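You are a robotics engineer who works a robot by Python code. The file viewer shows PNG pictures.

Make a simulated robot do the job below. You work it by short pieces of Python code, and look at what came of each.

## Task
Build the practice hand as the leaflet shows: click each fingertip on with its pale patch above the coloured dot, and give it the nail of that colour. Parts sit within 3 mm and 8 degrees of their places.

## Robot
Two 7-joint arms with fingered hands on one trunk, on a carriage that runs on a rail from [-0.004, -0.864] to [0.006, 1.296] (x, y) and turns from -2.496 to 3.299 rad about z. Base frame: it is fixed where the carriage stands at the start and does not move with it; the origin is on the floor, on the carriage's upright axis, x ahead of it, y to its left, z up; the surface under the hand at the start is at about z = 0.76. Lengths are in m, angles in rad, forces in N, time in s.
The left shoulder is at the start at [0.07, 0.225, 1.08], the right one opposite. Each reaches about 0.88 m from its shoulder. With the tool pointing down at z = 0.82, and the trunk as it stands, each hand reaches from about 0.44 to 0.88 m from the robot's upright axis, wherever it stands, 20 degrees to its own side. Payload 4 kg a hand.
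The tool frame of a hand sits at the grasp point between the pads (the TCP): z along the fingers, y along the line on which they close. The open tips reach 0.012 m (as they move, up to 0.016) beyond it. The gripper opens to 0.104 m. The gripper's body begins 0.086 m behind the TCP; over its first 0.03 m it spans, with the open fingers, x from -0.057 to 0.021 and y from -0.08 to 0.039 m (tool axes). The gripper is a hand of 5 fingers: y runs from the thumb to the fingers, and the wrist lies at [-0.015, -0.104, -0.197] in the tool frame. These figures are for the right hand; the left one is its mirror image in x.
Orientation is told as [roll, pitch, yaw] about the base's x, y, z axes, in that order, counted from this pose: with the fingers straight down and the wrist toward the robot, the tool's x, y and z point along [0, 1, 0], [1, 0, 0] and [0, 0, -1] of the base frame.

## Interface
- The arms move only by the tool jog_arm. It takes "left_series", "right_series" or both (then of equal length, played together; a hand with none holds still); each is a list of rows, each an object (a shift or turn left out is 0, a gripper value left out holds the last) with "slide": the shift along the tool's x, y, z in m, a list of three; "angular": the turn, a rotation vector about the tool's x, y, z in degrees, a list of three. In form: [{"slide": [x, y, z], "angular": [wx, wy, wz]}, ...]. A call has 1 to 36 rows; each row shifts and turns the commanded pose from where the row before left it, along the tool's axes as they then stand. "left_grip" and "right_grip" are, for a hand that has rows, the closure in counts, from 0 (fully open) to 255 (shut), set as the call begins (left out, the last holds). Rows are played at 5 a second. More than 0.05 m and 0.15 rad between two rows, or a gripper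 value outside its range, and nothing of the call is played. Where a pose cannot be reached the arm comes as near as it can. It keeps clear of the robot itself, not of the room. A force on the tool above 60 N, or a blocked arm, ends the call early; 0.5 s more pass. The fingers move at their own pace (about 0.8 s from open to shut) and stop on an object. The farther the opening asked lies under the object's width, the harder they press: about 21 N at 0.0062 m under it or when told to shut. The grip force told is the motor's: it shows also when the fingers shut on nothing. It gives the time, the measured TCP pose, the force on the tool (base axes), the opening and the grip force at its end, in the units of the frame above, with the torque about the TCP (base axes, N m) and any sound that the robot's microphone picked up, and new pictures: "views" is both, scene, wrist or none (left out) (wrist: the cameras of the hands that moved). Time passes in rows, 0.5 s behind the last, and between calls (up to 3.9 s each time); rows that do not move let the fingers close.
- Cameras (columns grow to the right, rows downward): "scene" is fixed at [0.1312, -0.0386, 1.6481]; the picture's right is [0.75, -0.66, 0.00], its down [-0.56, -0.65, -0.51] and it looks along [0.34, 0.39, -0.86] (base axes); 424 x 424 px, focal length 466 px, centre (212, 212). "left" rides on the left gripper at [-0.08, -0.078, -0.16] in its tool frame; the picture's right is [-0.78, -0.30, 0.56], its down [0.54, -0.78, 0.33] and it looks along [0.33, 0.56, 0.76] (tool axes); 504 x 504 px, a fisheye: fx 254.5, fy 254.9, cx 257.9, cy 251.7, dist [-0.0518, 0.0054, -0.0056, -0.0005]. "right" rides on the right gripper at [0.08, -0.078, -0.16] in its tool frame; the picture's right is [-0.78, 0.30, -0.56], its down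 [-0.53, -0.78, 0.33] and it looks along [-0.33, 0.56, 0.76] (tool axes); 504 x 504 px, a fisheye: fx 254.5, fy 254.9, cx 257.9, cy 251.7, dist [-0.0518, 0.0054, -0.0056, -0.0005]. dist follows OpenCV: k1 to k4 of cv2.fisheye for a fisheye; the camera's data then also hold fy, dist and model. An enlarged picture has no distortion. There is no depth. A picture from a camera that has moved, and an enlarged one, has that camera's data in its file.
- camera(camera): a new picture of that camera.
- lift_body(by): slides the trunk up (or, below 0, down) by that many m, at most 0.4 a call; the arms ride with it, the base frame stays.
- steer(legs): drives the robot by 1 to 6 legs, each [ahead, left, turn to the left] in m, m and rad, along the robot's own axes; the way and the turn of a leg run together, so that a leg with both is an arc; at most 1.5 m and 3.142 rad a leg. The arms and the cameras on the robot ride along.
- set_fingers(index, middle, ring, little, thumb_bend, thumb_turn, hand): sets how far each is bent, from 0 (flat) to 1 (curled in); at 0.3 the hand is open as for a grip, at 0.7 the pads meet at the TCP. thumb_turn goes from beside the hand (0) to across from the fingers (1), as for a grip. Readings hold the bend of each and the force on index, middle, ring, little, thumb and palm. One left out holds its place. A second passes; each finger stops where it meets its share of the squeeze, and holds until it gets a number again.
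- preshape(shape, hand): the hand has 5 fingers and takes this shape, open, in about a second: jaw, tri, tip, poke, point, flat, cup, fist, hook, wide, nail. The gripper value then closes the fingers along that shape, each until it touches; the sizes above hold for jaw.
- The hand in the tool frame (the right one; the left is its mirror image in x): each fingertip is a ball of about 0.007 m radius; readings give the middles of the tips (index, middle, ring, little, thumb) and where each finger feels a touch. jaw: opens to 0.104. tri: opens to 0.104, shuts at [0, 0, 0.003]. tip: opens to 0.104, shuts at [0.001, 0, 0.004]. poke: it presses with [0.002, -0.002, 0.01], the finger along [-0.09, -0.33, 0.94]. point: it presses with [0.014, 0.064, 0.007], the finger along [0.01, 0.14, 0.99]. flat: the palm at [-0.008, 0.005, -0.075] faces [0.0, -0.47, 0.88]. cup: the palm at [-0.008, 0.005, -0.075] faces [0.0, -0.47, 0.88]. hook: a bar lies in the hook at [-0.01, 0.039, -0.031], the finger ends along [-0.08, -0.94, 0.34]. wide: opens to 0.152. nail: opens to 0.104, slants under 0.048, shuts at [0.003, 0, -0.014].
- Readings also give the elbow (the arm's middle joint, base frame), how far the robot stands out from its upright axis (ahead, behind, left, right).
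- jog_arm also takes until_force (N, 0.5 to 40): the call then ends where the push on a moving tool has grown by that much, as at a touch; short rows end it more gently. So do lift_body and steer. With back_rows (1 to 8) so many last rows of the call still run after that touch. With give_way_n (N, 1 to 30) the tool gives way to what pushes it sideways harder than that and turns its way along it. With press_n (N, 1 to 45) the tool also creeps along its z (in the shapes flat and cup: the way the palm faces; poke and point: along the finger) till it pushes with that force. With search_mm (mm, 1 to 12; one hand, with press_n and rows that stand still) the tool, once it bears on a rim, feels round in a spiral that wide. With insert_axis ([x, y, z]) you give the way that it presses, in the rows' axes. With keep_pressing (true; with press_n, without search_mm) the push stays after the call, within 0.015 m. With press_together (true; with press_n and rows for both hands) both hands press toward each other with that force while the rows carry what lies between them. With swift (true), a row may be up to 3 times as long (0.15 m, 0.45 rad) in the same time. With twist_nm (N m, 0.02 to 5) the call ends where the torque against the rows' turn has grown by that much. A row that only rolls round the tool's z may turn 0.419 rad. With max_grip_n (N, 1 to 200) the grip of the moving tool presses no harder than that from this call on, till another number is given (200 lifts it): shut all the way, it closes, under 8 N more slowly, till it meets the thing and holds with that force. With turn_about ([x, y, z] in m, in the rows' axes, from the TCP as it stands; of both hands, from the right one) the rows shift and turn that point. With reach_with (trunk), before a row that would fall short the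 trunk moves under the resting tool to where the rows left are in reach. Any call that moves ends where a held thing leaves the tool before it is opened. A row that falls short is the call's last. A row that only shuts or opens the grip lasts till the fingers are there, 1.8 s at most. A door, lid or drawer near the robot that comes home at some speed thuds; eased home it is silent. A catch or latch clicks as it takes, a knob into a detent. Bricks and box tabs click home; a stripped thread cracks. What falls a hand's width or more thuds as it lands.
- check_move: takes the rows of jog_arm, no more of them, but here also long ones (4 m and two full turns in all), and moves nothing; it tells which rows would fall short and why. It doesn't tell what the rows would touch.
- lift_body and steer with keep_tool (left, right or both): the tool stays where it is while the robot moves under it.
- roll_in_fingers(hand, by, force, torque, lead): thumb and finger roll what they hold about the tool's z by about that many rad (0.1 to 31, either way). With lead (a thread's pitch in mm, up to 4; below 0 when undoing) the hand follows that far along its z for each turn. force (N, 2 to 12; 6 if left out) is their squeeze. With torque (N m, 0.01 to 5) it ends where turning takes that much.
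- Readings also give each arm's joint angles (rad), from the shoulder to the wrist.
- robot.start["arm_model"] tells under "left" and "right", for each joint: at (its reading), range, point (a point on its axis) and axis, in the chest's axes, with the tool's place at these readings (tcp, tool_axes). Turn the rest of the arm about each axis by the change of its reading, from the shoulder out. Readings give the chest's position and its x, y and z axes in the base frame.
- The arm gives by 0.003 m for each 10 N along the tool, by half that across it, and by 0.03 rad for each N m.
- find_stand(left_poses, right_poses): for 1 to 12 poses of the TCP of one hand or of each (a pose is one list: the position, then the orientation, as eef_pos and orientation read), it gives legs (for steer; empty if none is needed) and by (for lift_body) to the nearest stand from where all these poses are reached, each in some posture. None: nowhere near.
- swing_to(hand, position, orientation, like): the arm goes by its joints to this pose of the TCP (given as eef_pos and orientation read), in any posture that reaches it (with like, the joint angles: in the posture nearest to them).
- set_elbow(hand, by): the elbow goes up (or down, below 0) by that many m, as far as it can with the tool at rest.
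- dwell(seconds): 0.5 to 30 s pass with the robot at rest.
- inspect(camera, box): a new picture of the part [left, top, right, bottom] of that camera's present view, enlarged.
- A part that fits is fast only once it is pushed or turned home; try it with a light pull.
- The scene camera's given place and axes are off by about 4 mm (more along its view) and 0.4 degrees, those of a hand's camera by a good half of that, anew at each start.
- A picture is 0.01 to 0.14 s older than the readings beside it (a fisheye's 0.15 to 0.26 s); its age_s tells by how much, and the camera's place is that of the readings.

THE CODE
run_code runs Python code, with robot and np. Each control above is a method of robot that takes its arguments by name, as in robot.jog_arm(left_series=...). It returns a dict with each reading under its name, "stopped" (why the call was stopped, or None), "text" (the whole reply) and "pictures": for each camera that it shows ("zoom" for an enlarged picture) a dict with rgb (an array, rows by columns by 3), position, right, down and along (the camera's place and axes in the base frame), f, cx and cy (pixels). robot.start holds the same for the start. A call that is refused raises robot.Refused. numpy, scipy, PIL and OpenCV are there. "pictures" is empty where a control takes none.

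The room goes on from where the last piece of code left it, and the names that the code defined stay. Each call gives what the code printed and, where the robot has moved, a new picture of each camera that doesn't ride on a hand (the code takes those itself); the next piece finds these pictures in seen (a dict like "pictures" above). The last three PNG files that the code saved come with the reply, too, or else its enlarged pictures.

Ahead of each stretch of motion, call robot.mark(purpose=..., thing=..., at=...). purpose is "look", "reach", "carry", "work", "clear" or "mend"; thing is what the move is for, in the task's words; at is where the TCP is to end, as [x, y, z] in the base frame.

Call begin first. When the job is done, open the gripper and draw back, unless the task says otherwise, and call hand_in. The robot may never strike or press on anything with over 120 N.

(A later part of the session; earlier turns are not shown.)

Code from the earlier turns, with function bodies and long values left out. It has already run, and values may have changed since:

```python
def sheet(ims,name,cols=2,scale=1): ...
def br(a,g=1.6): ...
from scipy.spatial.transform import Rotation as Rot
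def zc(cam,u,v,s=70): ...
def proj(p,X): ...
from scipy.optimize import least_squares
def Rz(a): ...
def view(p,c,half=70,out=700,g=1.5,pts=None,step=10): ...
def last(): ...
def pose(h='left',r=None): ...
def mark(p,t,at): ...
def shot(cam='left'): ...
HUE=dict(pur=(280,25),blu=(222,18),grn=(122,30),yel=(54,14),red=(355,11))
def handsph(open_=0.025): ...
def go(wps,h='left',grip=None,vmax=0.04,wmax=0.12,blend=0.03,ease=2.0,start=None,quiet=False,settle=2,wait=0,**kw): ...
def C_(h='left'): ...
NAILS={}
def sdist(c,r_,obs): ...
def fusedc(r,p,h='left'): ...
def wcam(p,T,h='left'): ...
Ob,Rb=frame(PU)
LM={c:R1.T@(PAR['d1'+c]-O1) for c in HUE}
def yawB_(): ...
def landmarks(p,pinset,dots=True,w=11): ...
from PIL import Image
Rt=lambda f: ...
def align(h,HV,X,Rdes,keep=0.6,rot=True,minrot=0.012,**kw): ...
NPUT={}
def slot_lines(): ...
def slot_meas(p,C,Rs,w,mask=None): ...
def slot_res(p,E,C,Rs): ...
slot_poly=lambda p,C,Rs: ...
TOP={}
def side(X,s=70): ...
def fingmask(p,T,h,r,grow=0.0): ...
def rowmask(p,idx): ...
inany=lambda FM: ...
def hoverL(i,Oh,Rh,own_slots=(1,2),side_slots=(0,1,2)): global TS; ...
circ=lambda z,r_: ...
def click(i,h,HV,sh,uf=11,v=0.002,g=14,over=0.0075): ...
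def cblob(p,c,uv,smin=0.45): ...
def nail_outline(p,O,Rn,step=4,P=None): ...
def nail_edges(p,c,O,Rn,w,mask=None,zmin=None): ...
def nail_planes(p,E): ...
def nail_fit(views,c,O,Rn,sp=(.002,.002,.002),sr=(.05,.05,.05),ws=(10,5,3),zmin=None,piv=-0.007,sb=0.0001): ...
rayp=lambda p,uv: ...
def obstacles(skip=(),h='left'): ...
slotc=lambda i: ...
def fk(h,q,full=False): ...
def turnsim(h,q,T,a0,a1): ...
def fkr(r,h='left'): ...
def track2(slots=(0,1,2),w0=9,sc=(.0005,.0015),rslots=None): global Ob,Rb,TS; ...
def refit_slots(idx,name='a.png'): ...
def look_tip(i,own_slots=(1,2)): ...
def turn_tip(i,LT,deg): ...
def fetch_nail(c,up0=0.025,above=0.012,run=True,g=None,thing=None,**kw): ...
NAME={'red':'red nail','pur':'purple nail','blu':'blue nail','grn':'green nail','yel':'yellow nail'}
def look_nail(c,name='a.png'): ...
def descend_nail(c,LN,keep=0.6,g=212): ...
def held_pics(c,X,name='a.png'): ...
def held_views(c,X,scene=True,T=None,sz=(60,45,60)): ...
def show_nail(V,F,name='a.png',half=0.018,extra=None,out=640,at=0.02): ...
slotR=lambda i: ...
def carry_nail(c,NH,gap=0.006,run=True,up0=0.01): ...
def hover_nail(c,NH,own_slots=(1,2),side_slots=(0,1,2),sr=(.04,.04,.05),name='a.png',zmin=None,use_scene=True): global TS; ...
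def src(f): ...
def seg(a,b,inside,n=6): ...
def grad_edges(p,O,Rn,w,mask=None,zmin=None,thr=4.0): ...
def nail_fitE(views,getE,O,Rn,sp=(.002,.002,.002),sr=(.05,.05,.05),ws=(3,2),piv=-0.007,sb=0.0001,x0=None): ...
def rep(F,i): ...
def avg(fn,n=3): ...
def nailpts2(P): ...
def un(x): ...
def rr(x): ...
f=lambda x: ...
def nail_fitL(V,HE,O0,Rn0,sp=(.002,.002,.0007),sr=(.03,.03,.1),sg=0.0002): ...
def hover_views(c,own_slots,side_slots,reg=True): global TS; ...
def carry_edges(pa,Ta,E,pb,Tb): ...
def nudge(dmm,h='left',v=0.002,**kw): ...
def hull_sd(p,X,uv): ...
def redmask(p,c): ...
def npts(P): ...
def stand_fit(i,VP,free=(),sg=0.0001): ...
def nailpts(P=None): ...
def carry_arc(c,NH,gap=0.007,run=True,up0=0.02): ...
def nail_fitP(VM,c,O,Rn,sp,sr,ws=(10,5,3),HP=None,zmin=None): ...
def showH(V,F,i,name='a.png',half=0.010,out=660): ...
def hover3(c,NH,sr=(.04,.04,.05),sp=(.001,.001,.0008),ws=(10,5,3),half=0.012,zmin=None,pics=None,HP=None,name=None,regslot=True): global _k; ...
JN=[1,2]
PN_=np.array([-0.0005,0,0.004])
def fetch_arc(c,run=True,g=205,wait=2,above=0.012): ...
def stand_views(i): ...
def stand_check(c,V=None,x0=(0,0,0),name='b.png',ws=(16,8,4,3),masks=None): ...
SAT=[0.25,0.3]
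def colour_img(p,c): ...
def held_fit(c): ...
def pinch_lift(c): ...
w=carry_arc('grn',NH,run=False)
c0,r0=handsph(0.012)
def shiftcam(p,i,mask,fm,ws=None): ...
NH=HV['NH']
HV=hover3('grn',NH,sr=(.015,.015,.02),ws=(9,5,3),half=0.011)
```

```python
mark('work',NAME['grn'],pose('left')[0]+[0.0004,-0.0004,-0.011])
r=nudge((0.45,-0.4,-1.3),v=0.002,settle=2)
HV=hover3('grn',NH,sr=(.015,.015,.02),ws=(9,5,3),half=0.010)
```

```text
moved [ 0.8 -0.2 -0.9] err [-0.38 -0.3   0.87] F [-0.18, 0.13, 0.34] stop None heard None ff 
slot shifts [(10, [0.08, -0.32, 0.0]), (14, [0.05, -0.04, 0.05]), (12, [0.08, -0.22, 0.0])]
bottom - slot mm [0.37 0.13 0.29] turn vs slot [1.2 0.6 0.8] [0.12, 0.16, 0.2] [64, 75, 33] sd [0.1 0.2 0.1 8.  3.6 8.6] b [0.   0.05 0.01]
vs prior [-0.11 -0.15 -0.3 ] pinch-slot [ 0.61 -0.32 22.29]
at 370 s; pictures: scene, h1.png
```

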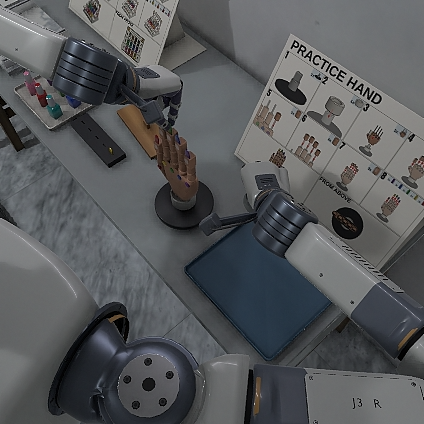

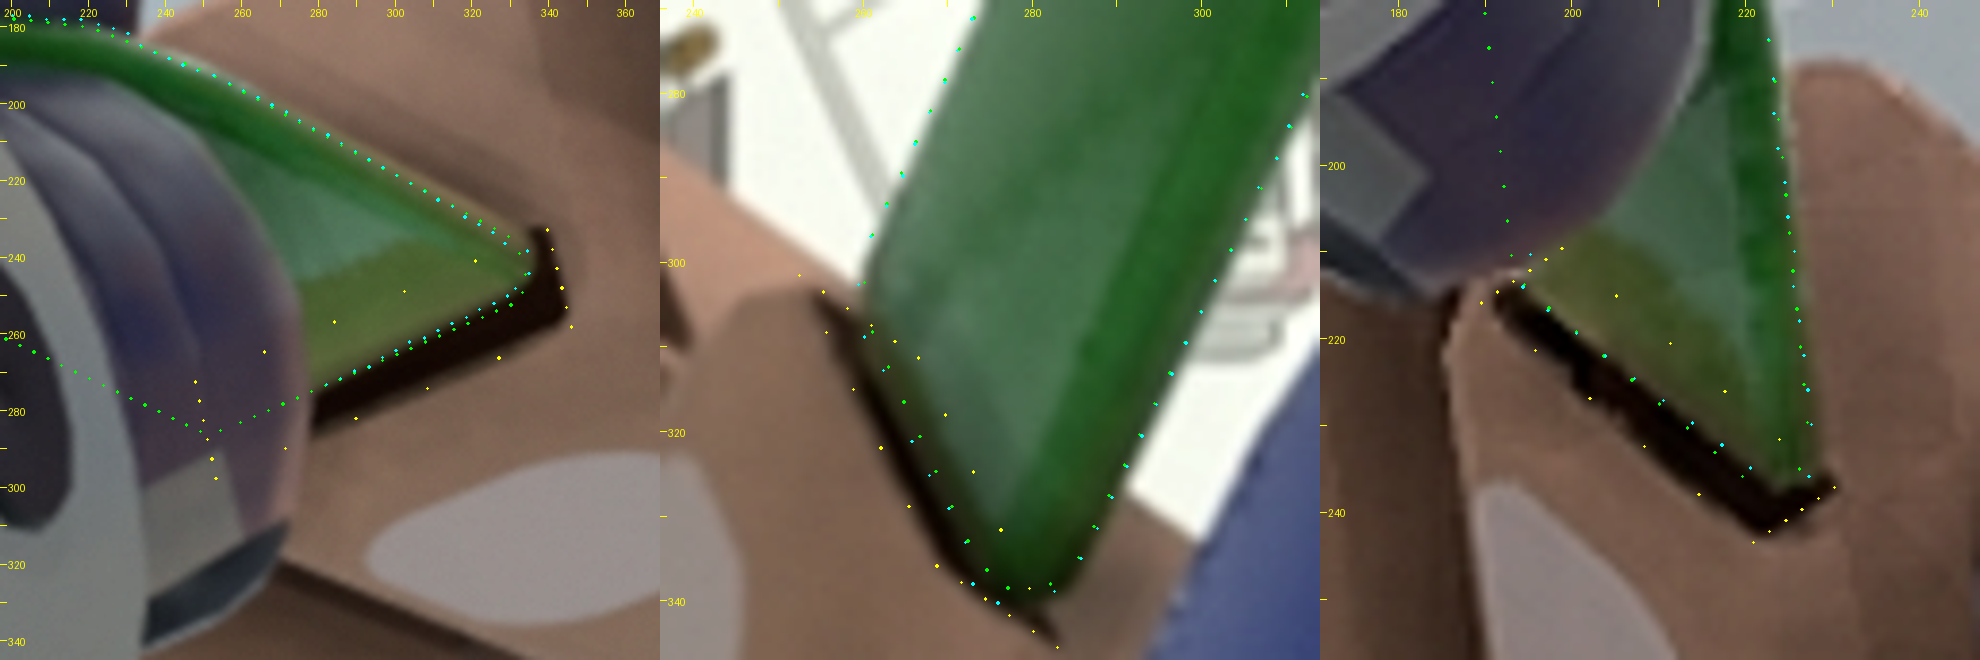

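```python
r=nudge((-0.1,0,-12),v=0.0025,until_force=2.5)
print({k:r[k] for k in r if k.startswith('left_') and k[5:] in('eef_pos','contact_force','finger forces','touch')},r['left_fingertips'][0],r['left_fingertips'][4])
HV=hover3('grn',NH,sr=(.02,.02,.03),ws=(10,5,3),half=0.016,zmin=slotc(2)[2]+0.001,regslot=False)
```

```text
!! stopped in row 6 (left hand): the force on the tool changed by as much as was asked; the commanded pose now lies on the row's line, as far along as the tool got []
moved [-0.6 -0.6 -9.4] err [-0.88 -0.9   3.47] F None stop stopped in row 6 (left hand): the force on the tool changed by as much as was asked; the commanded pose now lies on the row's line, as far along as the tool got heard None ff 
{'left_eef_pos': [0.4398, 0.4384, 1.0159], 'left_contact_force': [0.2, 0.2, 0.1], 'left_finger forces': [7.8, 0.1, 0.0, 0.1, 7.7, 0.0], 'left_touch': [[-0.0008, 0.0006, 0.0042], None, None, None, [-0.0009, -0.0011, 0.0041]]} [-0.001, 0.0061, 0.0042] [-0.0012, -0.0063, 0.003]
slot shifts [(0, [0.0, 0.0, 0.0]), (0, [0.0, 0.0, 0.0]), (0, [0.0, 0.0, 0.0])]
bottom - slot mm [ 0.1  -0.36 -9.27] turn vs slot [1.3 0.5 0.8] [0.06, 0.14, 0.16] [37, 34, 15] sd [ 0.1  0.2  0.3 16.1  9.9 16.9] b [-0.31  0.09 -0.02]
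vs prior [ 0.48 -0.28 -0.37] pinch-slot [ 0.3  -0.84 12.73]
at 372 s; pictures: scene, h2.png
```

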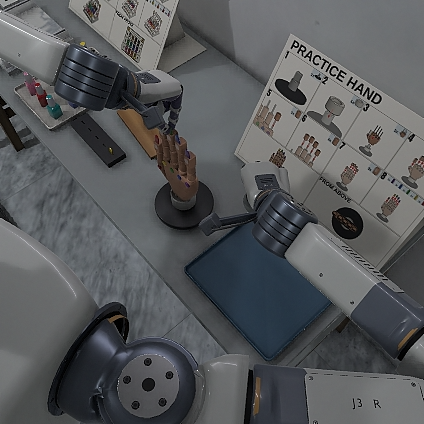

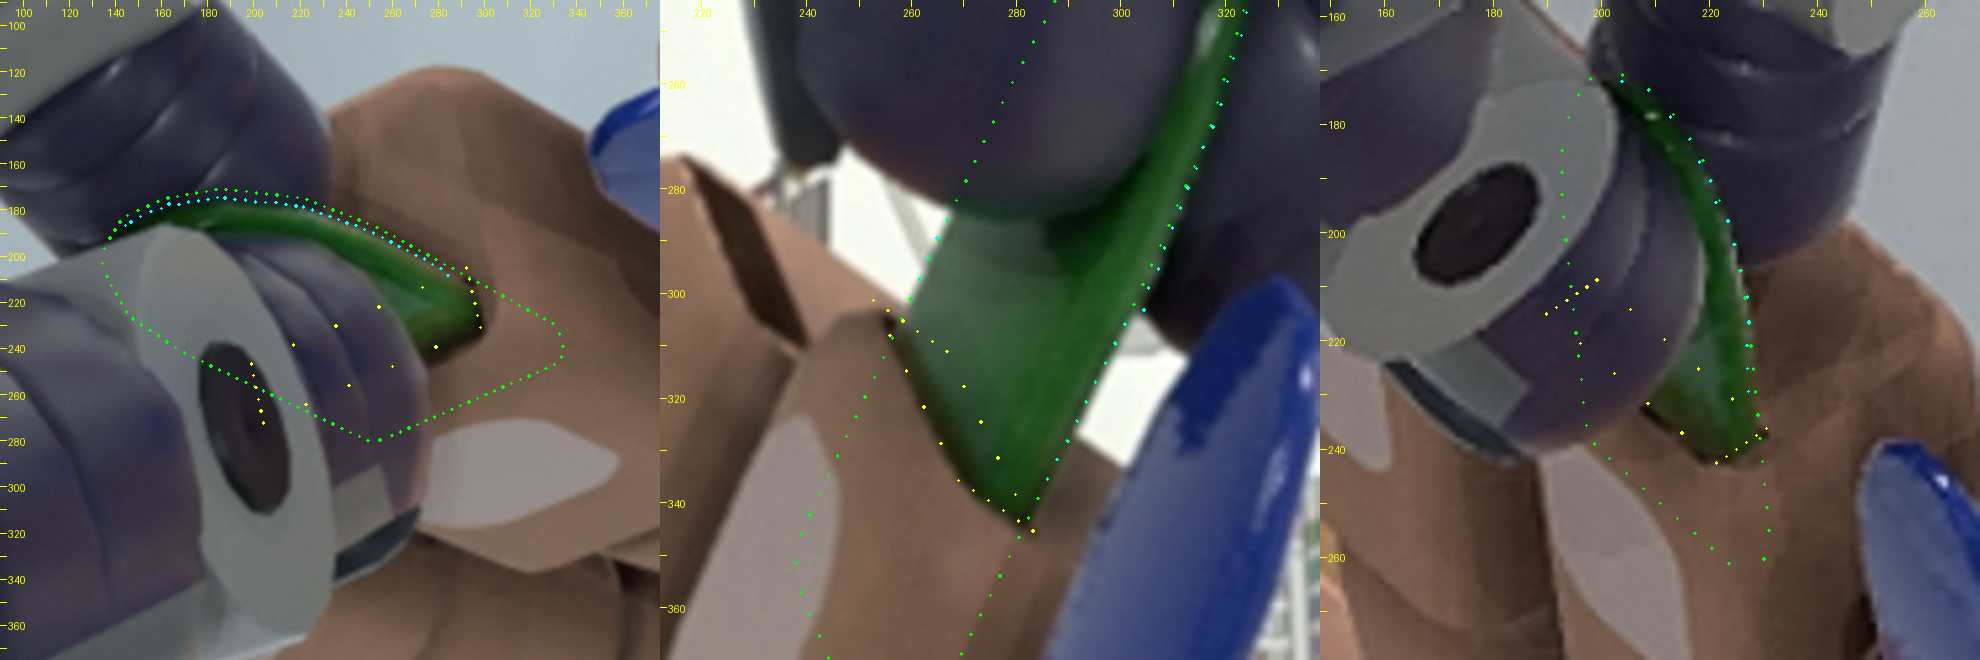

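```python
SAT[:]=[0.15,0.2];HUE['red']=(352,12)
Sr=stand_check('red',x0=(0,6,0),name='a.png',ws=(8,4,3))
```

```text
red mouth off [ 0.66 -0.44  0.19] turn [ 1.1  6.  -1.6] top-slot [ 2.7 -0.8 19.6] rms [0.11, 0.08] [47, 23]
at 372 s; pictures: a.png
```

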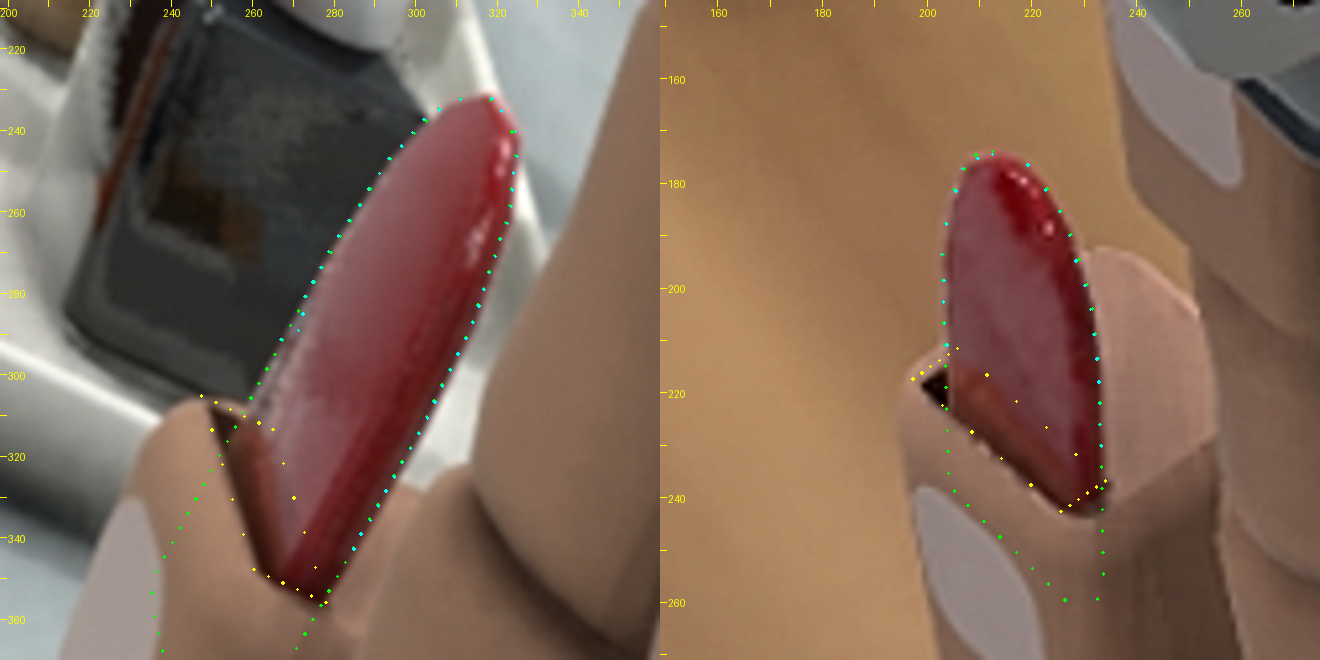

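```python
NPUT['grn']=slotc(2)+[0,0,0.020];NPUT['red']=Sr['O'];NAILS['yel']=NAILS['yel']+[-0.0003,0,0]
r=fetch_arc('yel',above=0.036)
SAT[:]=[0.2,0.3];LN=look_nail('yel')
SAT[:]=[0.1,0.15];HUE['grn']=(118,35);S=stand_check('grn',name=None)
sheet([LN['im'].resize((660,660))]+S['ims'],'a.png',3,1)
fl=shot('left');Tl=fusedc(last(),fl,'left');fw=wcam(fl,Tl,'left');print([np.round(proj(fw,X)) for X in(slotc(4),NPUT['red'],Ob+Rb@LM['red'])])
Image.fromarray(br(fl['rgb'],1.4)).resize((1000,1000),Image.LANCZOS).save('b.png')
```

```text
n 12 len 0.34 slack 0.3 hand (np.float64(6.2), 'grn', 46, 1.5) arm (np.float64(176.1), 'grn') qm 0.29 err 0.000 elbow [0.04 0.83 1.11] q [ 1.42  1.14 -1.77  2.07  0.86 -0.82  0.86] [[0.441, 0.438, 1.045], [0.43, 0.51, 1.025], [0.406, 0.645, 0.854], [0.406, 0.645, 0.829]]
t 376.4 stop None pos [0.4058, 0.6467, 0.8299] ori [0.001, -0.004, -0.017] F [-0.9, -0.1, -0.3] T [0.03, 0.01, -0.03] w 0.0205 0.1
  ff [0.0, 0.1, 0.1, 0.1, 0.1, 0.1] bend [0.61, 0.93, 0.95, 0.96, 0.62, 1.0] q [1.396, 1.14, -1.747, 2.066, 0.846, -0.822, 0.859] elbow [0.0382, 0.8285, 1.1107] chest 1.1424
  tips [[-0.0002, 0.0168, 0.004], [0.0086, -0.004, -0.0468], [0.0248, -0.0064, -0.055], [0.0366, -0.0094, -0.0621], [-0.0002, -0.0191, 0.0032]]
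   left_mean force [-0.19, -0.06, 0.15]
  err mm [-0.17  1.61  1.13] deg [ 0.05 -0.23  0.03]
yel vs map [-1.2 -0.4  0. ] grasp pt in tool [-2.  -1.7 40.4] tips mid [-0.2 -1.2  3.6] [0.07] 36
grn mouth off [-0.14 -0.24  0.3 ] turn [ 0.3 -0.2  2.1] top-slot [-0.2 -0.4 19.8] rms [0.06, 0.06] [49, 25]
[array([367.,  50.]), array([352.,  22.]), array([405., 135.])]
at 376 s; pictures: scene, a.png, b.png
```

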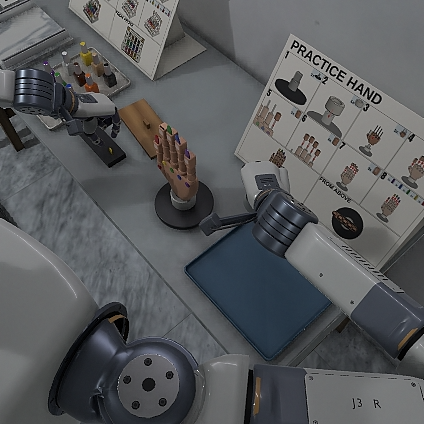

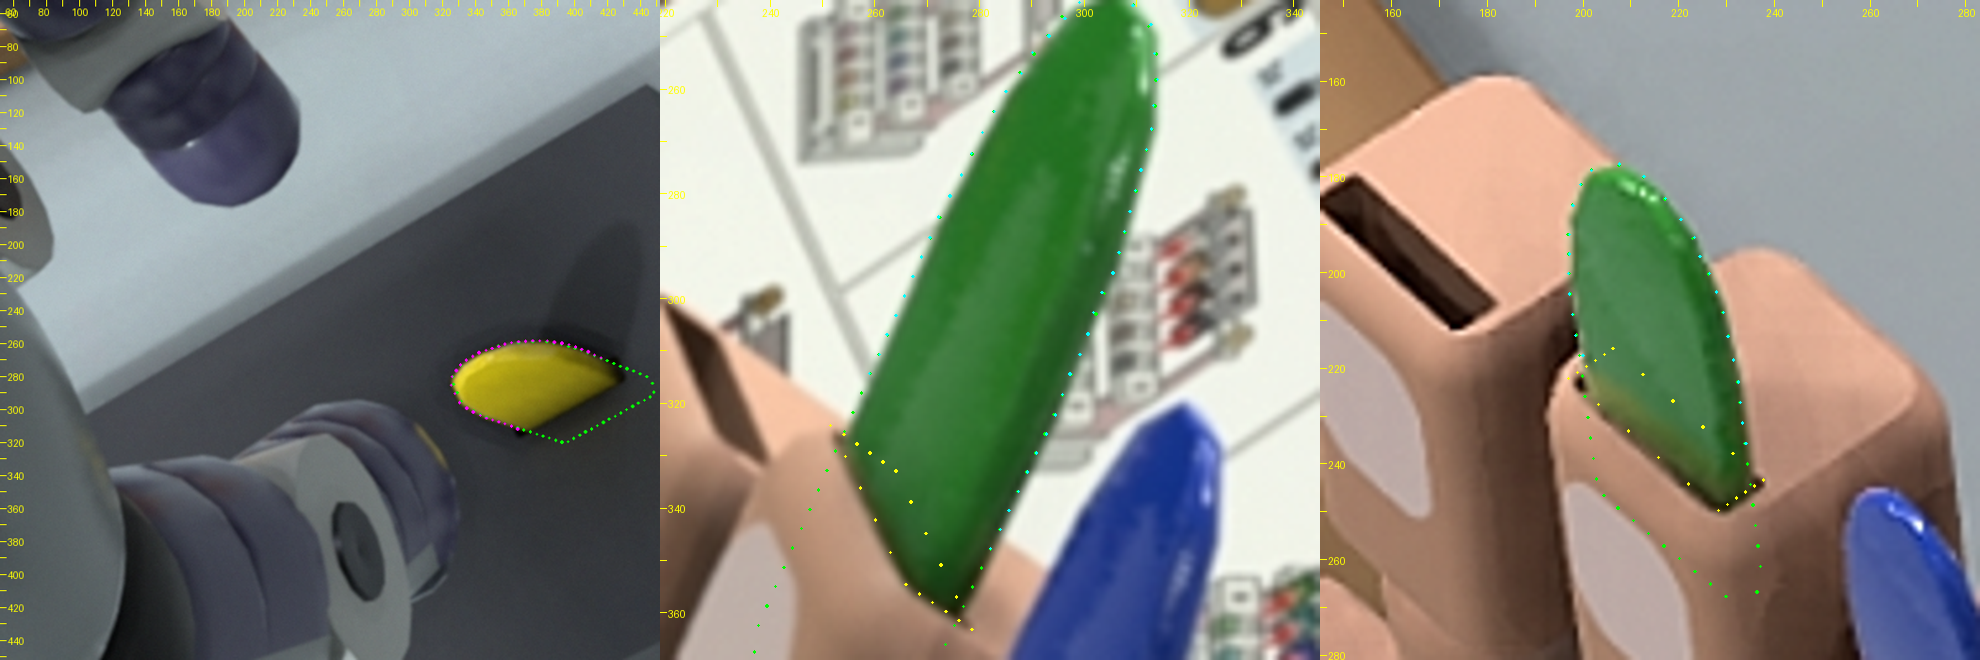

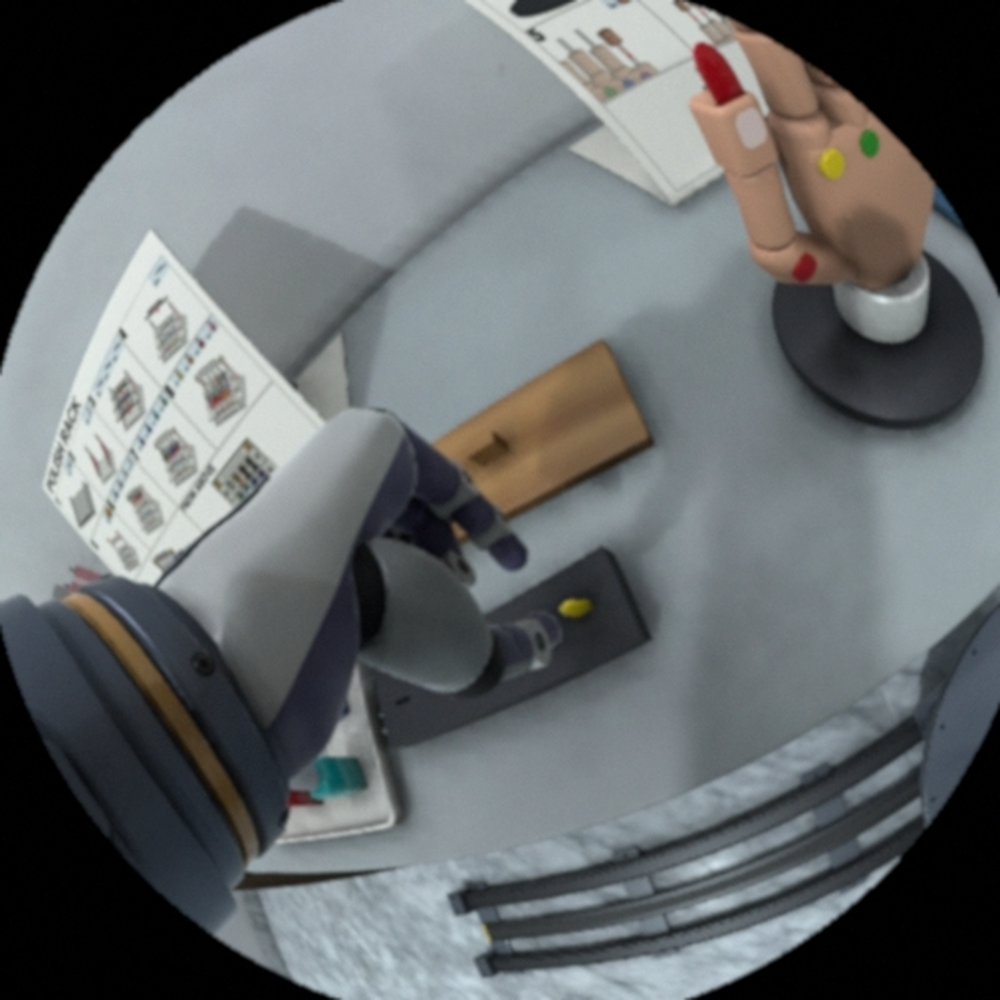

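```python
zl=avg(lambda:zc('left',*proj(fw,slotc(4)+[0,0,0.002]),84),3);zd=zc('left',*proj(fw,Ob+Rb@(LM['red']+LM['yel'])/2),130)
od=landmarks(wcam(zd,Tl,'left'),(),True);print({k:np.round((proj(wcam(zd,Tl,'left'),Ob+Rb@LM[k])-v),1).tolist() for k,v in od.items()})
pl=wcam(zl,Tl,'left');SAT[:]=[0.15,0.2]
O_,R_=Sr['O'],Sr['R'];Xn=O_+nailpts()@R_.T
view(pl,proj(pl,slotc(4)),200,1000,pts=[(nail_outline(pl,O_,R_)[:,:2],'lime'),(slot_poly(pl,*TOP[4]),'yellow')]).save('a.png')
```

```text
{'blu': [-7.6, 6.8], 'grn': [-5.8, 4.7], 'yel': [-3.4, 3.2], 'red': [-1.1, -1.1]}
at 376 s; pictures: a.png
```

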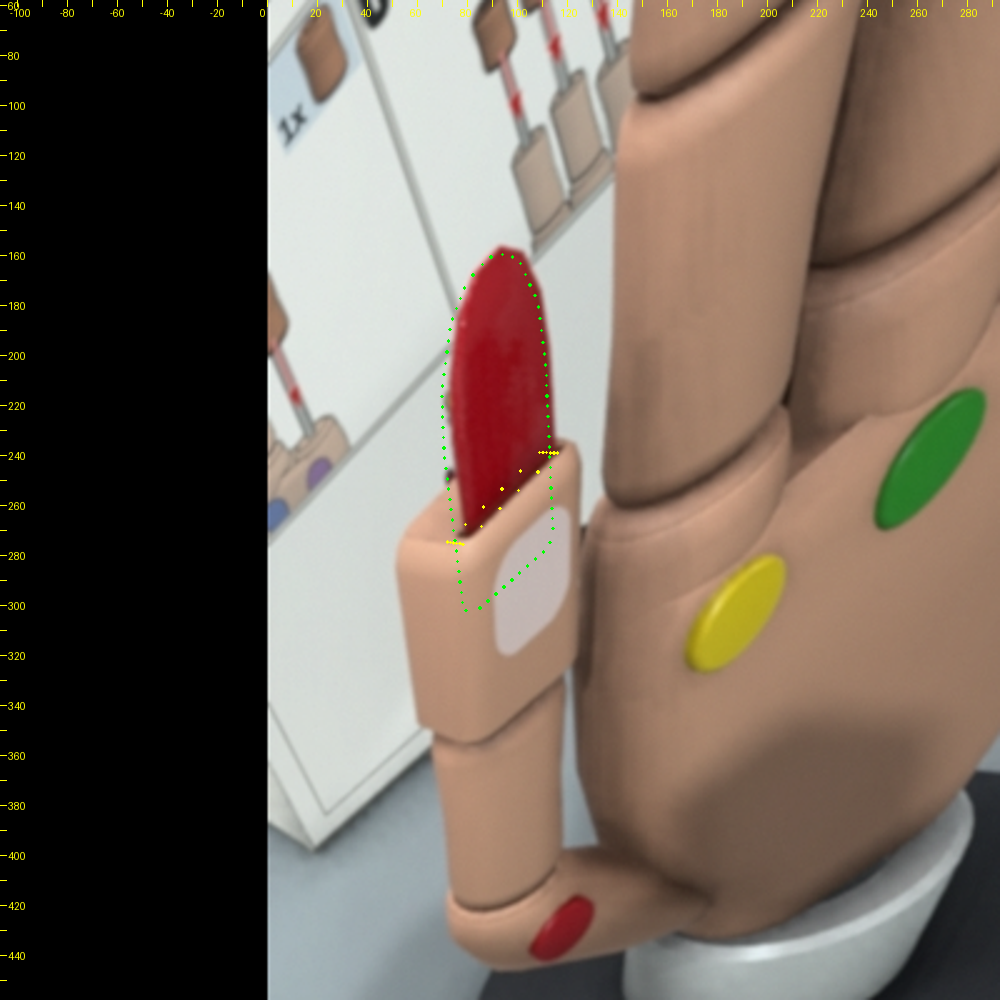

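```python
V3=stand_views(4)+[pl];PN=nailpts();x=np.r_[Sr['x'][:6],np.zeros(3),0,0]
def un(x):
    R_=slotR(4)@Rot.from_rotvec(x[3:6]).as_matrix();return slotc(4)+x[:3]+R_[:,2]*0.0195,R_,V3[:2]+[dict(pl,position=pl['position']+pl['right']*x[9]+pl['down']*x[10])]
for w in(8,4,3):
    O_,R_,Vx=un(x);Es=[nail_edges(p,'red',O_,R_,w,None,slotc(4)[2]+0.002) for p in Vx]
    def rr(x): O_,R_,Vx=un(x);return [hull_sd(p,O_+PN@R_.T,E[:,:2])-x[6+j] for j,(p,E) in enumerate(zip(Vx,Es))]
    s=least_squares(lambda x:np.r_[np.concatenate(rr(x))/0.00015,x[:3]/[.0005,.0005,.001],x[3:6]/[.1,.2,.1],x[6:9]/0.0001,x[9:]/0.002],x,loss='soft_l1',x_scale=1e-3);x=s.x
O_,R_,Vx=un(x);print('mouth',np.round(x[:3]*1e3,2),'turn',np.round(np.degrees(x[3:6]),1),'sd',np.round(np.degrees(np.sqrt(np.diag(np.linalg.inv(s.jac.T@s.jac)))[3:6]),1),[round(float(e.std())*1e3,2) for e in rr(x)],[len(E) for E in Es],np.round(x[6:]*1e3,2))
print('vs palm',np.round(np.degrees(Rot.from_matrix(Rz(np.radians(yawB_())).T@R_).as_rotvec()),1),'total',np.degrees(Rot.from_matrix(Rz(np.radians(yawB_())).T@R_).magnitude()),'slot yaw',np.degrees(np.arctan2(slotR(4)[1,0],slotR(4)[0,0])),yawB_())
# thumb tip from its slot's visible edges
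def tipfit(i,V,js=None):
    Xn=NOUT[i] if i in NOUT else None;y=np.zeros(4);un=lambda y:(TOP[i][0]+np.r_[y[:2],0],Rz(y[2])@TOP[i][1])
    for w in(6,3,2.5):
        Es=[slot_meas(p,*un(y),w) for p in V];Es=[E[np.isin(E[:,2],JN)] for E in Es]
        s=least_squares(lambda y:np.r_[np.concatenate([(slot_res(p,E,*un(y))-y[3])/0.0001 for p,E in zip(V,Es)]),y[:2]/0.0004,y[2]/0.1,y[3]/0.00007],y,loss='soft_l1',x_scale=[1e-3,1e-3,.02,1e-4]);y=s.x
    print('tip',i,'shift',np.round(y[:2]*1e3,2),'turn',round(np.degrees(y[2]),1),'sd',round(np.degrees(np.sqrt(np.linalg.inv(s.jac.T@s.jac)[2,2])),1),'yaw vs palm',round(np.degrees(np.arctan2(slotR(i)[1,0],slotR(i)[0,0])+y[2])-yawB_(),1),[len(E) for E in Es],[round(float(slot_res(p,E,*un(y)).std())*1e3,2) for p,E in zip(V,Es)]);return y
NOUT={}
for i in(4,0,1,2): tipfit(i,V3[:2] if i==4 else stand_views(i))
```

```text
mouth [ 0.32 -0.83  0.35] turn [ 0.2  6.5 -0.4] sd [0.2 0.2 0.7] [0.05, 0.07, 0.16] [51, 23, 43] [-0.02 -0.02 -0.28 -0.18  0.69]
vs palm [0.1 6.5 0.4] total 6.48890004194435 slot yaw 1.3451270971605769 0.509515192838534
tip 4 shift [-0.13 -0.44] turn 0.3 sd 0.5 yaw vs palm 1.1 [12, 12] [0.03, 0.06]
tip 0 shift [-0.61 -0.14] turn 0.4 sd 0.6 yaw vs palm 0.3 [12, 12] [0.03, 0.03]
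tip 1 shift [-0.55  0.05] turn 1.4 sd 0.5 yaw vs palm -1.3 [12, 12] [0.03, 0.03]
tip 2 shift [-0.38 -0.16] turn 0.5 sd 0.6 yaw vs palm 1.0 [12, 12] [0.02, 0.03]
at 376 s; pictures: 1488_zoom.png, 1489_zoom.png, 1490_zoom.png
```

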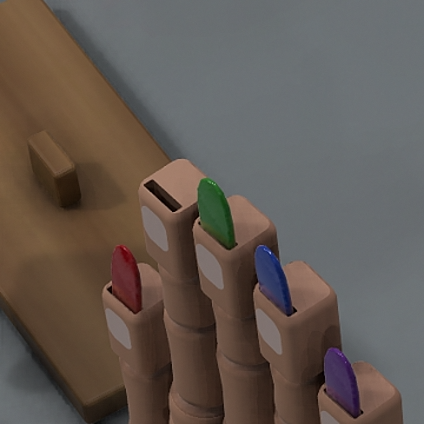

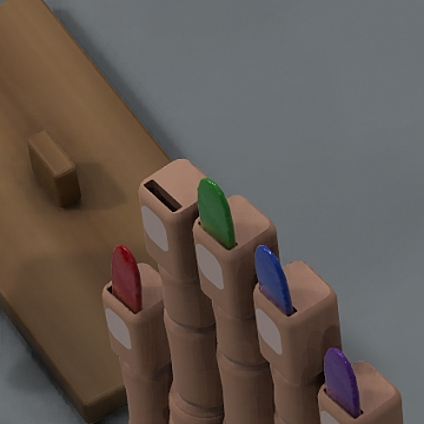

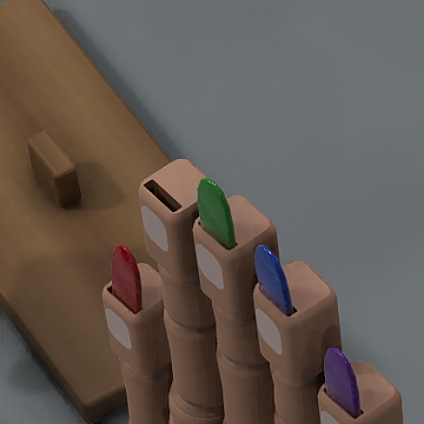

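```python
NPUT['grn']=S['O'];SAT[:]=[0.2,0.3]
Cc=C_('left');e=LN['gt']-PN_;er=pose('left')[0]-Cc[0]
go([(Cc[0]+LN['T'][1]@e+0.5*er,Cc[1])],'left',grip=212,vmax=0.009,ease=1.5,blend=0,settle=2)
LN=look_nail('yel');ps=side(NAILS['yel']-[0,0,0.005],50);sheet([LN['im'],view(ps,proj(ps,NAILS['yel']-[0,0,0.005]),110,700)],'a.png',2,1)
```

```text
t 378.1 stop None pos [0.404, 0.6452, 0.7942] ori [0.001, -0.004, -0.015] F [-0.4, -0.3, -0.4] T [-0.01, -0.02, -0.01] w 0.0162 0.2
  ff [0.0, 0.1, 0.1, 0.0, 0.0, 0.1] bend [0.63, 0.93, 0.95, 0.96, 0.64, 1.0] q [1.319, 1.11, -1.775, 2.023, 0.733, -0.763, 0.922] elbow [0.0454, 0.8228, 1.1003] chest 1.146
  tips [[-0.0005, 0.0161, 0.0041], [0.0095, -0.0036, -0.0471], [0.0248, -0.0064, -0.055], [0.0367, -0.0079, -0.0621], [0.0005, -0.0157, 0.0028]]
   left_mean force [0.22, 0.11, -0.05]
  err mm [-0.32  0.75  1.27] deg [ 0.05 -0.23  0.14]
yel vs map [-0.9  0.3  0. ] grasp pt in tool [0.1 0.2 5.2] tips mid [0.  0.2 3.4] [0.06] 43
at 378 s; pictures: scene, a.png
```

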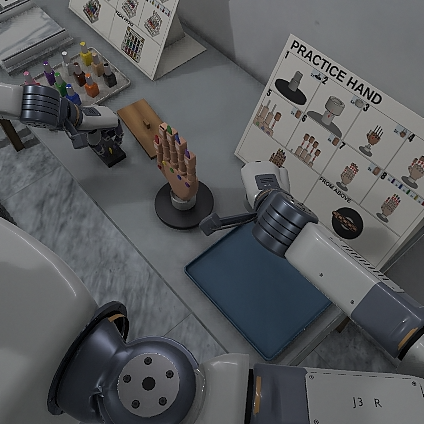

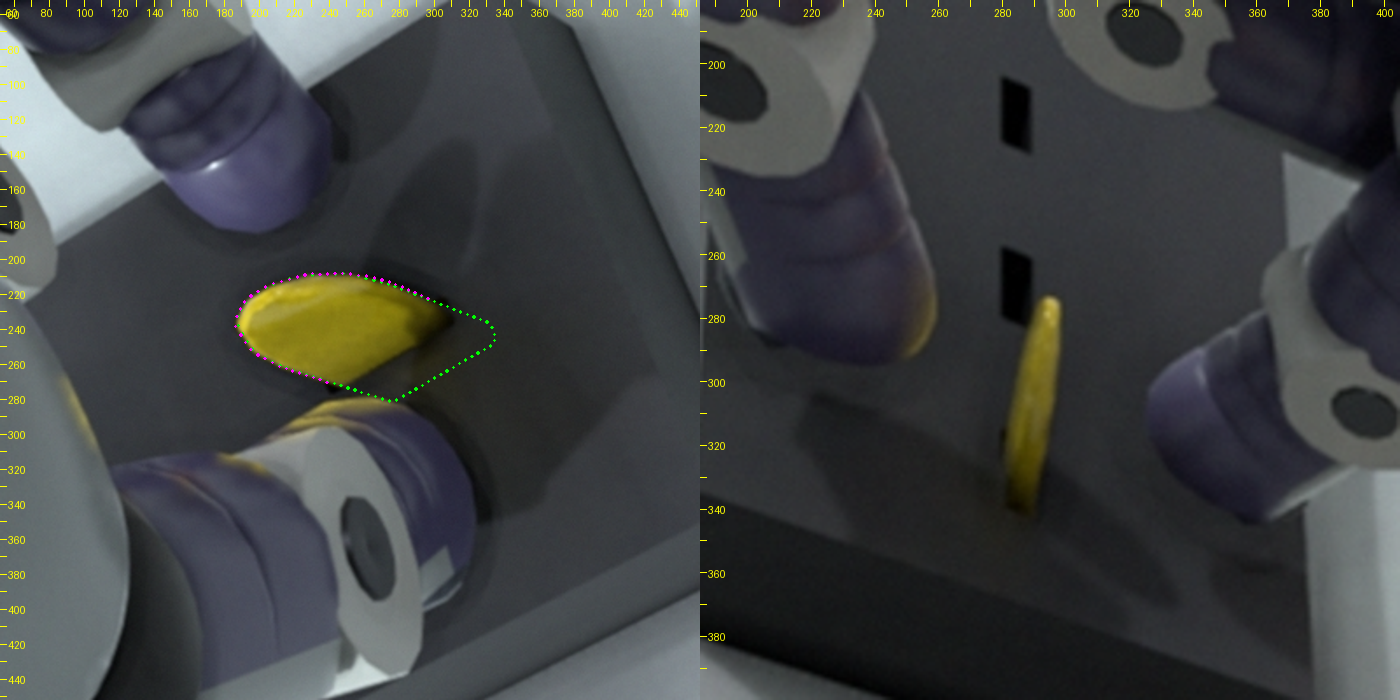

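```python
NH=pinch_lift('yel')
```

```text
t 379.3 stop None pos [0.4041, 0.6453, 0.7946] ori [0.001, -0.004, -0.015] F [1.1, 0.4, 0.7] T [-0.02, 0.02, 0.0] w 0.0001 8.0
  ff [9.2, 0.0, 0.0, 0.1, 8.9, 0.1] bend [0.69, 0.95, 0.96, 0.98, 0.7, 1.0] q [1.319, 1.112, -1.775, 2.025, 0.735, -0.763, 0.922] elbow [0.0454, 0.8228, 1.1003] chest 1.146
  tips [[-0.0018, 0.0031, 0.0045], [0.009, -0.0039, -0.0498], [0.0252, -0.0066, -0.0574], [0.0359, -0.0072, -0.0645], [-0.0002, -0.0085, 0.0027]]
   left_mean force [0.22, -0.33, 0.14]
   left_touch [[-0.0017, -0.002, 0.0043], None, None, None, [-0.0006, -0.0036, 0.0042]]
moved [ 1.5 -0.9 23.2] err [ 1.28 -0.05  0.87] F [0.24, 0.38, -0.18] stop None heard None ff 
[-0.0018  0.0031  0.0045] [-0.0002 -0.0085  0.0027] [[-0.0014, -0.0018, 0.0036], None, None, None, [-0.0012, -0.0047, 0.0041]]
[-1.24 -3.92 -2.97] [[-0.126, 0.992, -0.012], [0.992, 0.126, 0.005], [0.006, -0.011, -1.0]] [0.07, 0.31] [47, 32] [ 0.1  0.2  0.2 12.3  7.7  9. ]
at 381 s; pictures: scene, a.png
```

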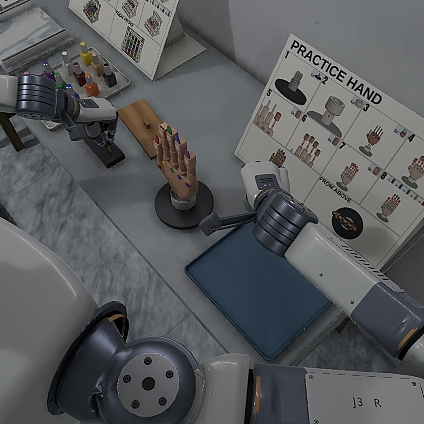

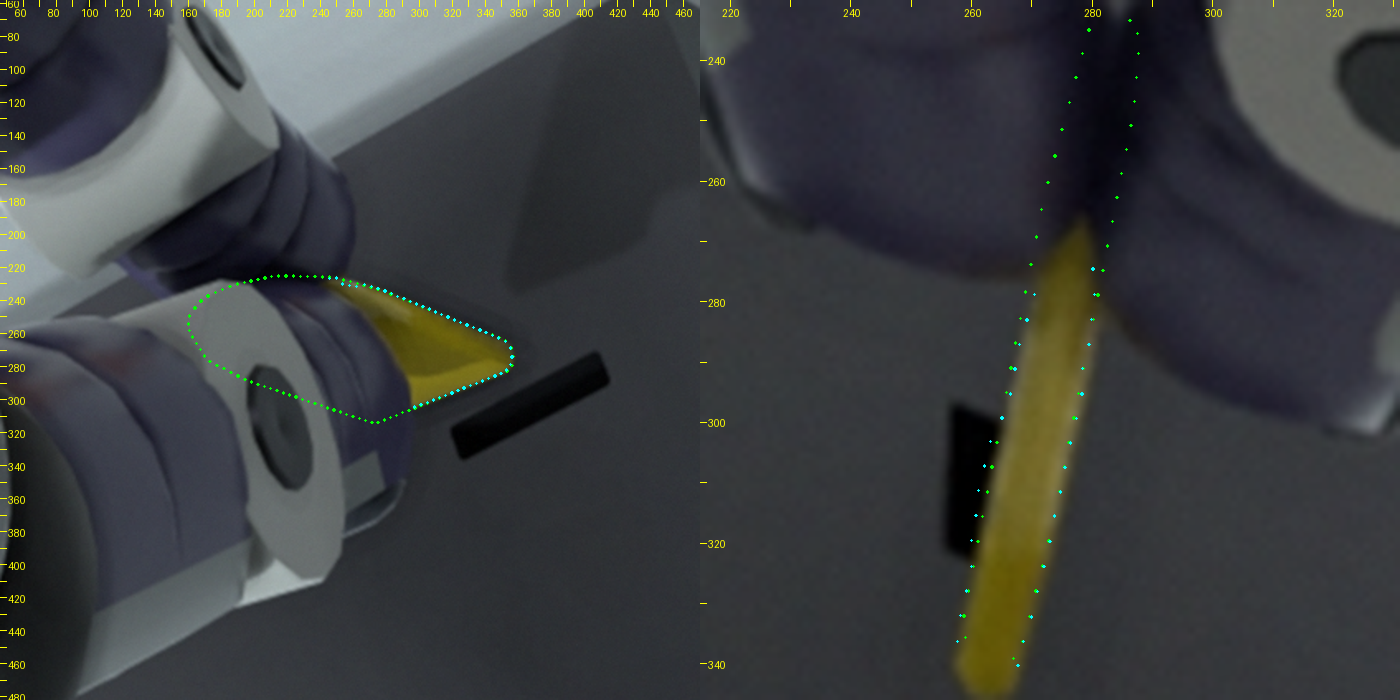

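```python
w=carry_arc('yel',NH,gap=0.0075,run=False);c0,r0=handsph(0.012);cl=sdist(w[-1][0]-[0,0,0.017]+c0@w[-1][1].T,r0,obstacles(('tip3','pin3','fing3'),'left'));print('at seat',cl);assert cl[0]>0.005
r=carry_arc('yel',NH,gap=0.0075)
SAT[:]=[0.15,0.2];HUE['yel']=(56,16)
HV=hover3('yel',NH,sp=(.0012,.0012,.0012),ws=(14,8,4,3),half=0.015)
```

```text
n 13 len 0.31 slack 3.0 hand (np.float64(5.3), 'fing3', 99, 13.0) arm (np.float64(170.3), 'tip3') qm 0.30 err 0.000 elbow [0.2  0.75 1.2 ] q [ 1.78  0.62 -1.52  2.13  1.18 -1.45  1.33] [[0.404, 0.64, 0.837], [0.43, 0.5, 1.03], [0.443, 0.466, 1.045], [0.445, 0.463, 1.027]] [-0.7 -0.3  7.4]
at seat (np.float64(0.011021121940105598), 'grn', np.int64(45))
n 13 len 0.31 slack 3.0 hand (np.float64(5.3), 'fing3', 99, 13.0) arm (np.float64(170.3), 'tip3') qm 0.30 err 0.000 elbow [0.2  0.75 1.2 ] q [ 1.78  0.62 -1.52  2.13  1.18 -1.45  1.33] [[0.404, 0.64, 0.837], [0.43, 0.5, 1.03], [0.443, 0.466, 1.045], [0.445, 0.463, 1.027]] [-0.7 -0.3  7.4]
t 383.7 stop None pos [0.4452, 0.4629, 1.027] ori [-0.013, -0.009, 0.128] F [-0.6, -0.1, 0.2] T [0.0, 0.01, 0.01] w 0.0001 8.1
  ff [9.2, 0.0, 0.0, 0.0, 9.1, 0.0] bend [0.69, 1.0, 1.0, 1.0, 0.7, 1.0] q [1.784, 0.614, -1.538, 2.128, 1.171, -1.435, 1.346] elbow [0.1972, 0.7536, 1.2057] chest 1.1436
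  tips [[-0.0018, 0.0031, 0.0045], [0.0085, -0.0016, -0.0596], [0.0242, -0.0042, -0.0661], [0.0372, -0.0059, -0.0702], [-0.0002, -0.0085, 0.0027]]
   left_mean force [0.24, -0.15, -0.06]
   left_touch [[-0.0006, -0.0007, 0.0039], None, None, None, [-0.0012, -0.0024, 0.0042]]
  err mm [0.4  0.04 0.46] deg [-0.04 -0.26 -0.02]
slot shifts [(24, [-0.43, -0.33, 0.02]), (24, [0.0, -0.07, 0.0]), (24, [-0.01, -0.04, 0.04])]
bottom - slot mm [1.54 0.03 6.42] turn vs slot [-1.4  1.4 -1.9] [0.1, 0.12, 0.11] [44, 61, 27] sd [ 0.1  0.3  0.1 12.3  5.2  6.9] b [ 0.01  0.   -0.01]
vs prior [ 1.37  0.74 -1.26] pinch-slot [ 2.09  0.58 28.4 ]
at 384 s; pictures: scene, h0.png
```

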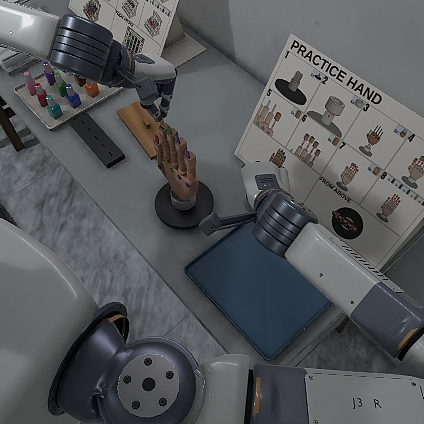

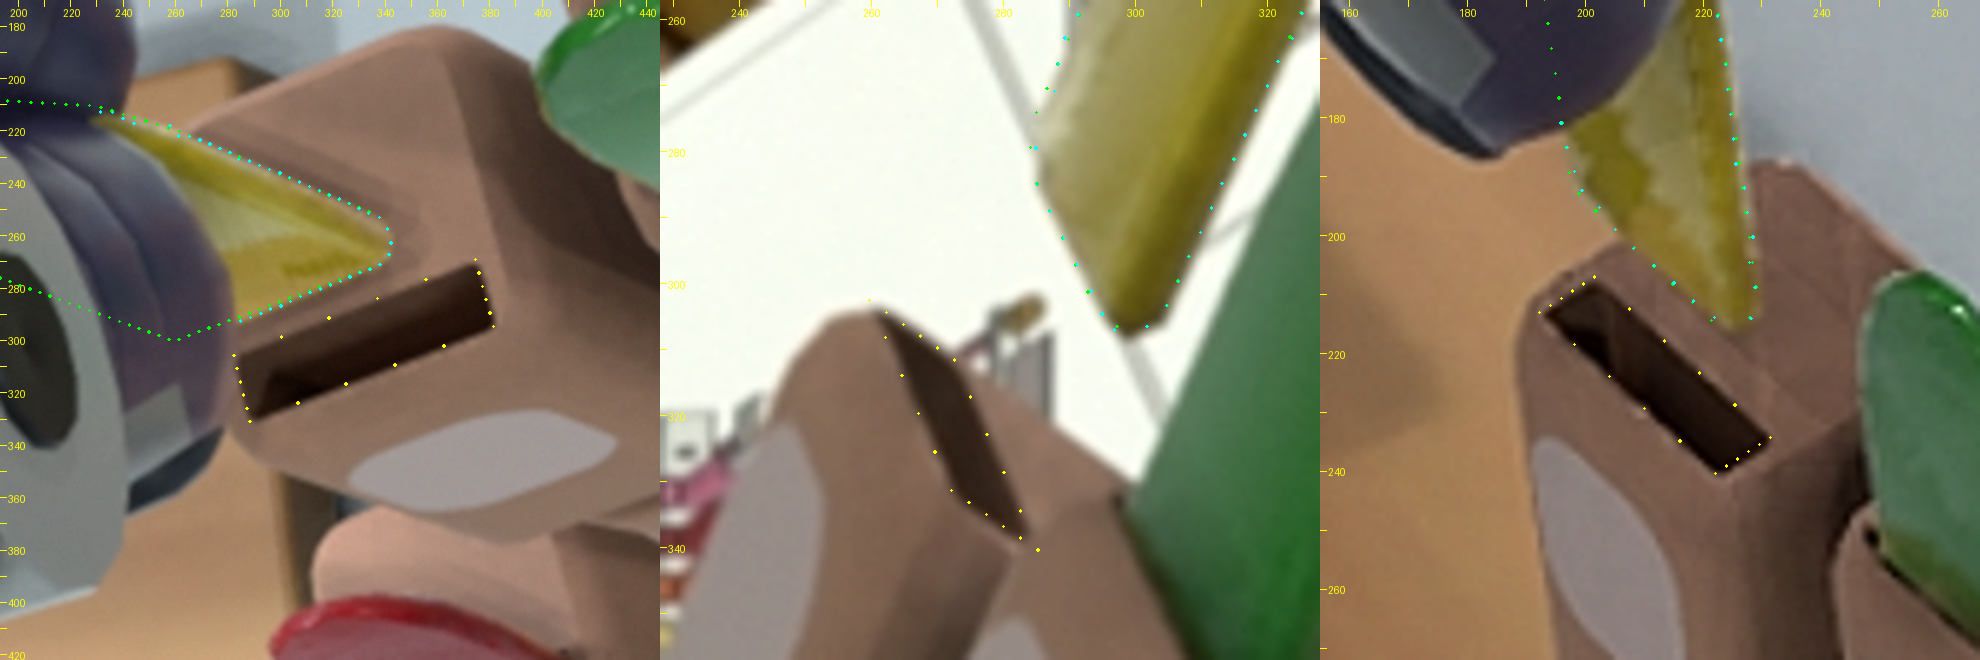

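```python
NH=HV['NH']
Rd=Rot.from_rotvec(0.2*Rot.from_matrix(HV['Rw']@slotR(3).T).as_rotvec()).as_matrix()@slotR(3)
r=align('left',HV,slotc(3)+[-0.0001,0.0001,0.0019],Rd,keep=1.0,quiet=True)
HV=hover3('yel',NH,sr=(.015,.015,.02),ws=(9,5,3),half=0.011)
```

```text
shift [-2.21 -0.41 -4.44] turn [ 1.1 -1.1  1.5] err [0.4 0.  0.5]
slot shifts [(12, [-0.13, -0.03, 0.01]), (21, [0.22, 0.23, 0.02]), (13, [0.03, -0.11, 0.03])]
bottom - slot mm [-0.71  0.59  1.71] turn vs slot [-0.2  0.3 -0.8] [0.12, 0.14, 0.21] [43, 61, 27] sd [0.1 0.2 0.1 9.8 4.5 7. ] b [ 0.01  0.02 -0.02]
vs prior [ 0.18  0.14 -0.61] pinch-slot [-0.61  0.66 23.71]
at 385 s; pictures: scene, h1.png
```

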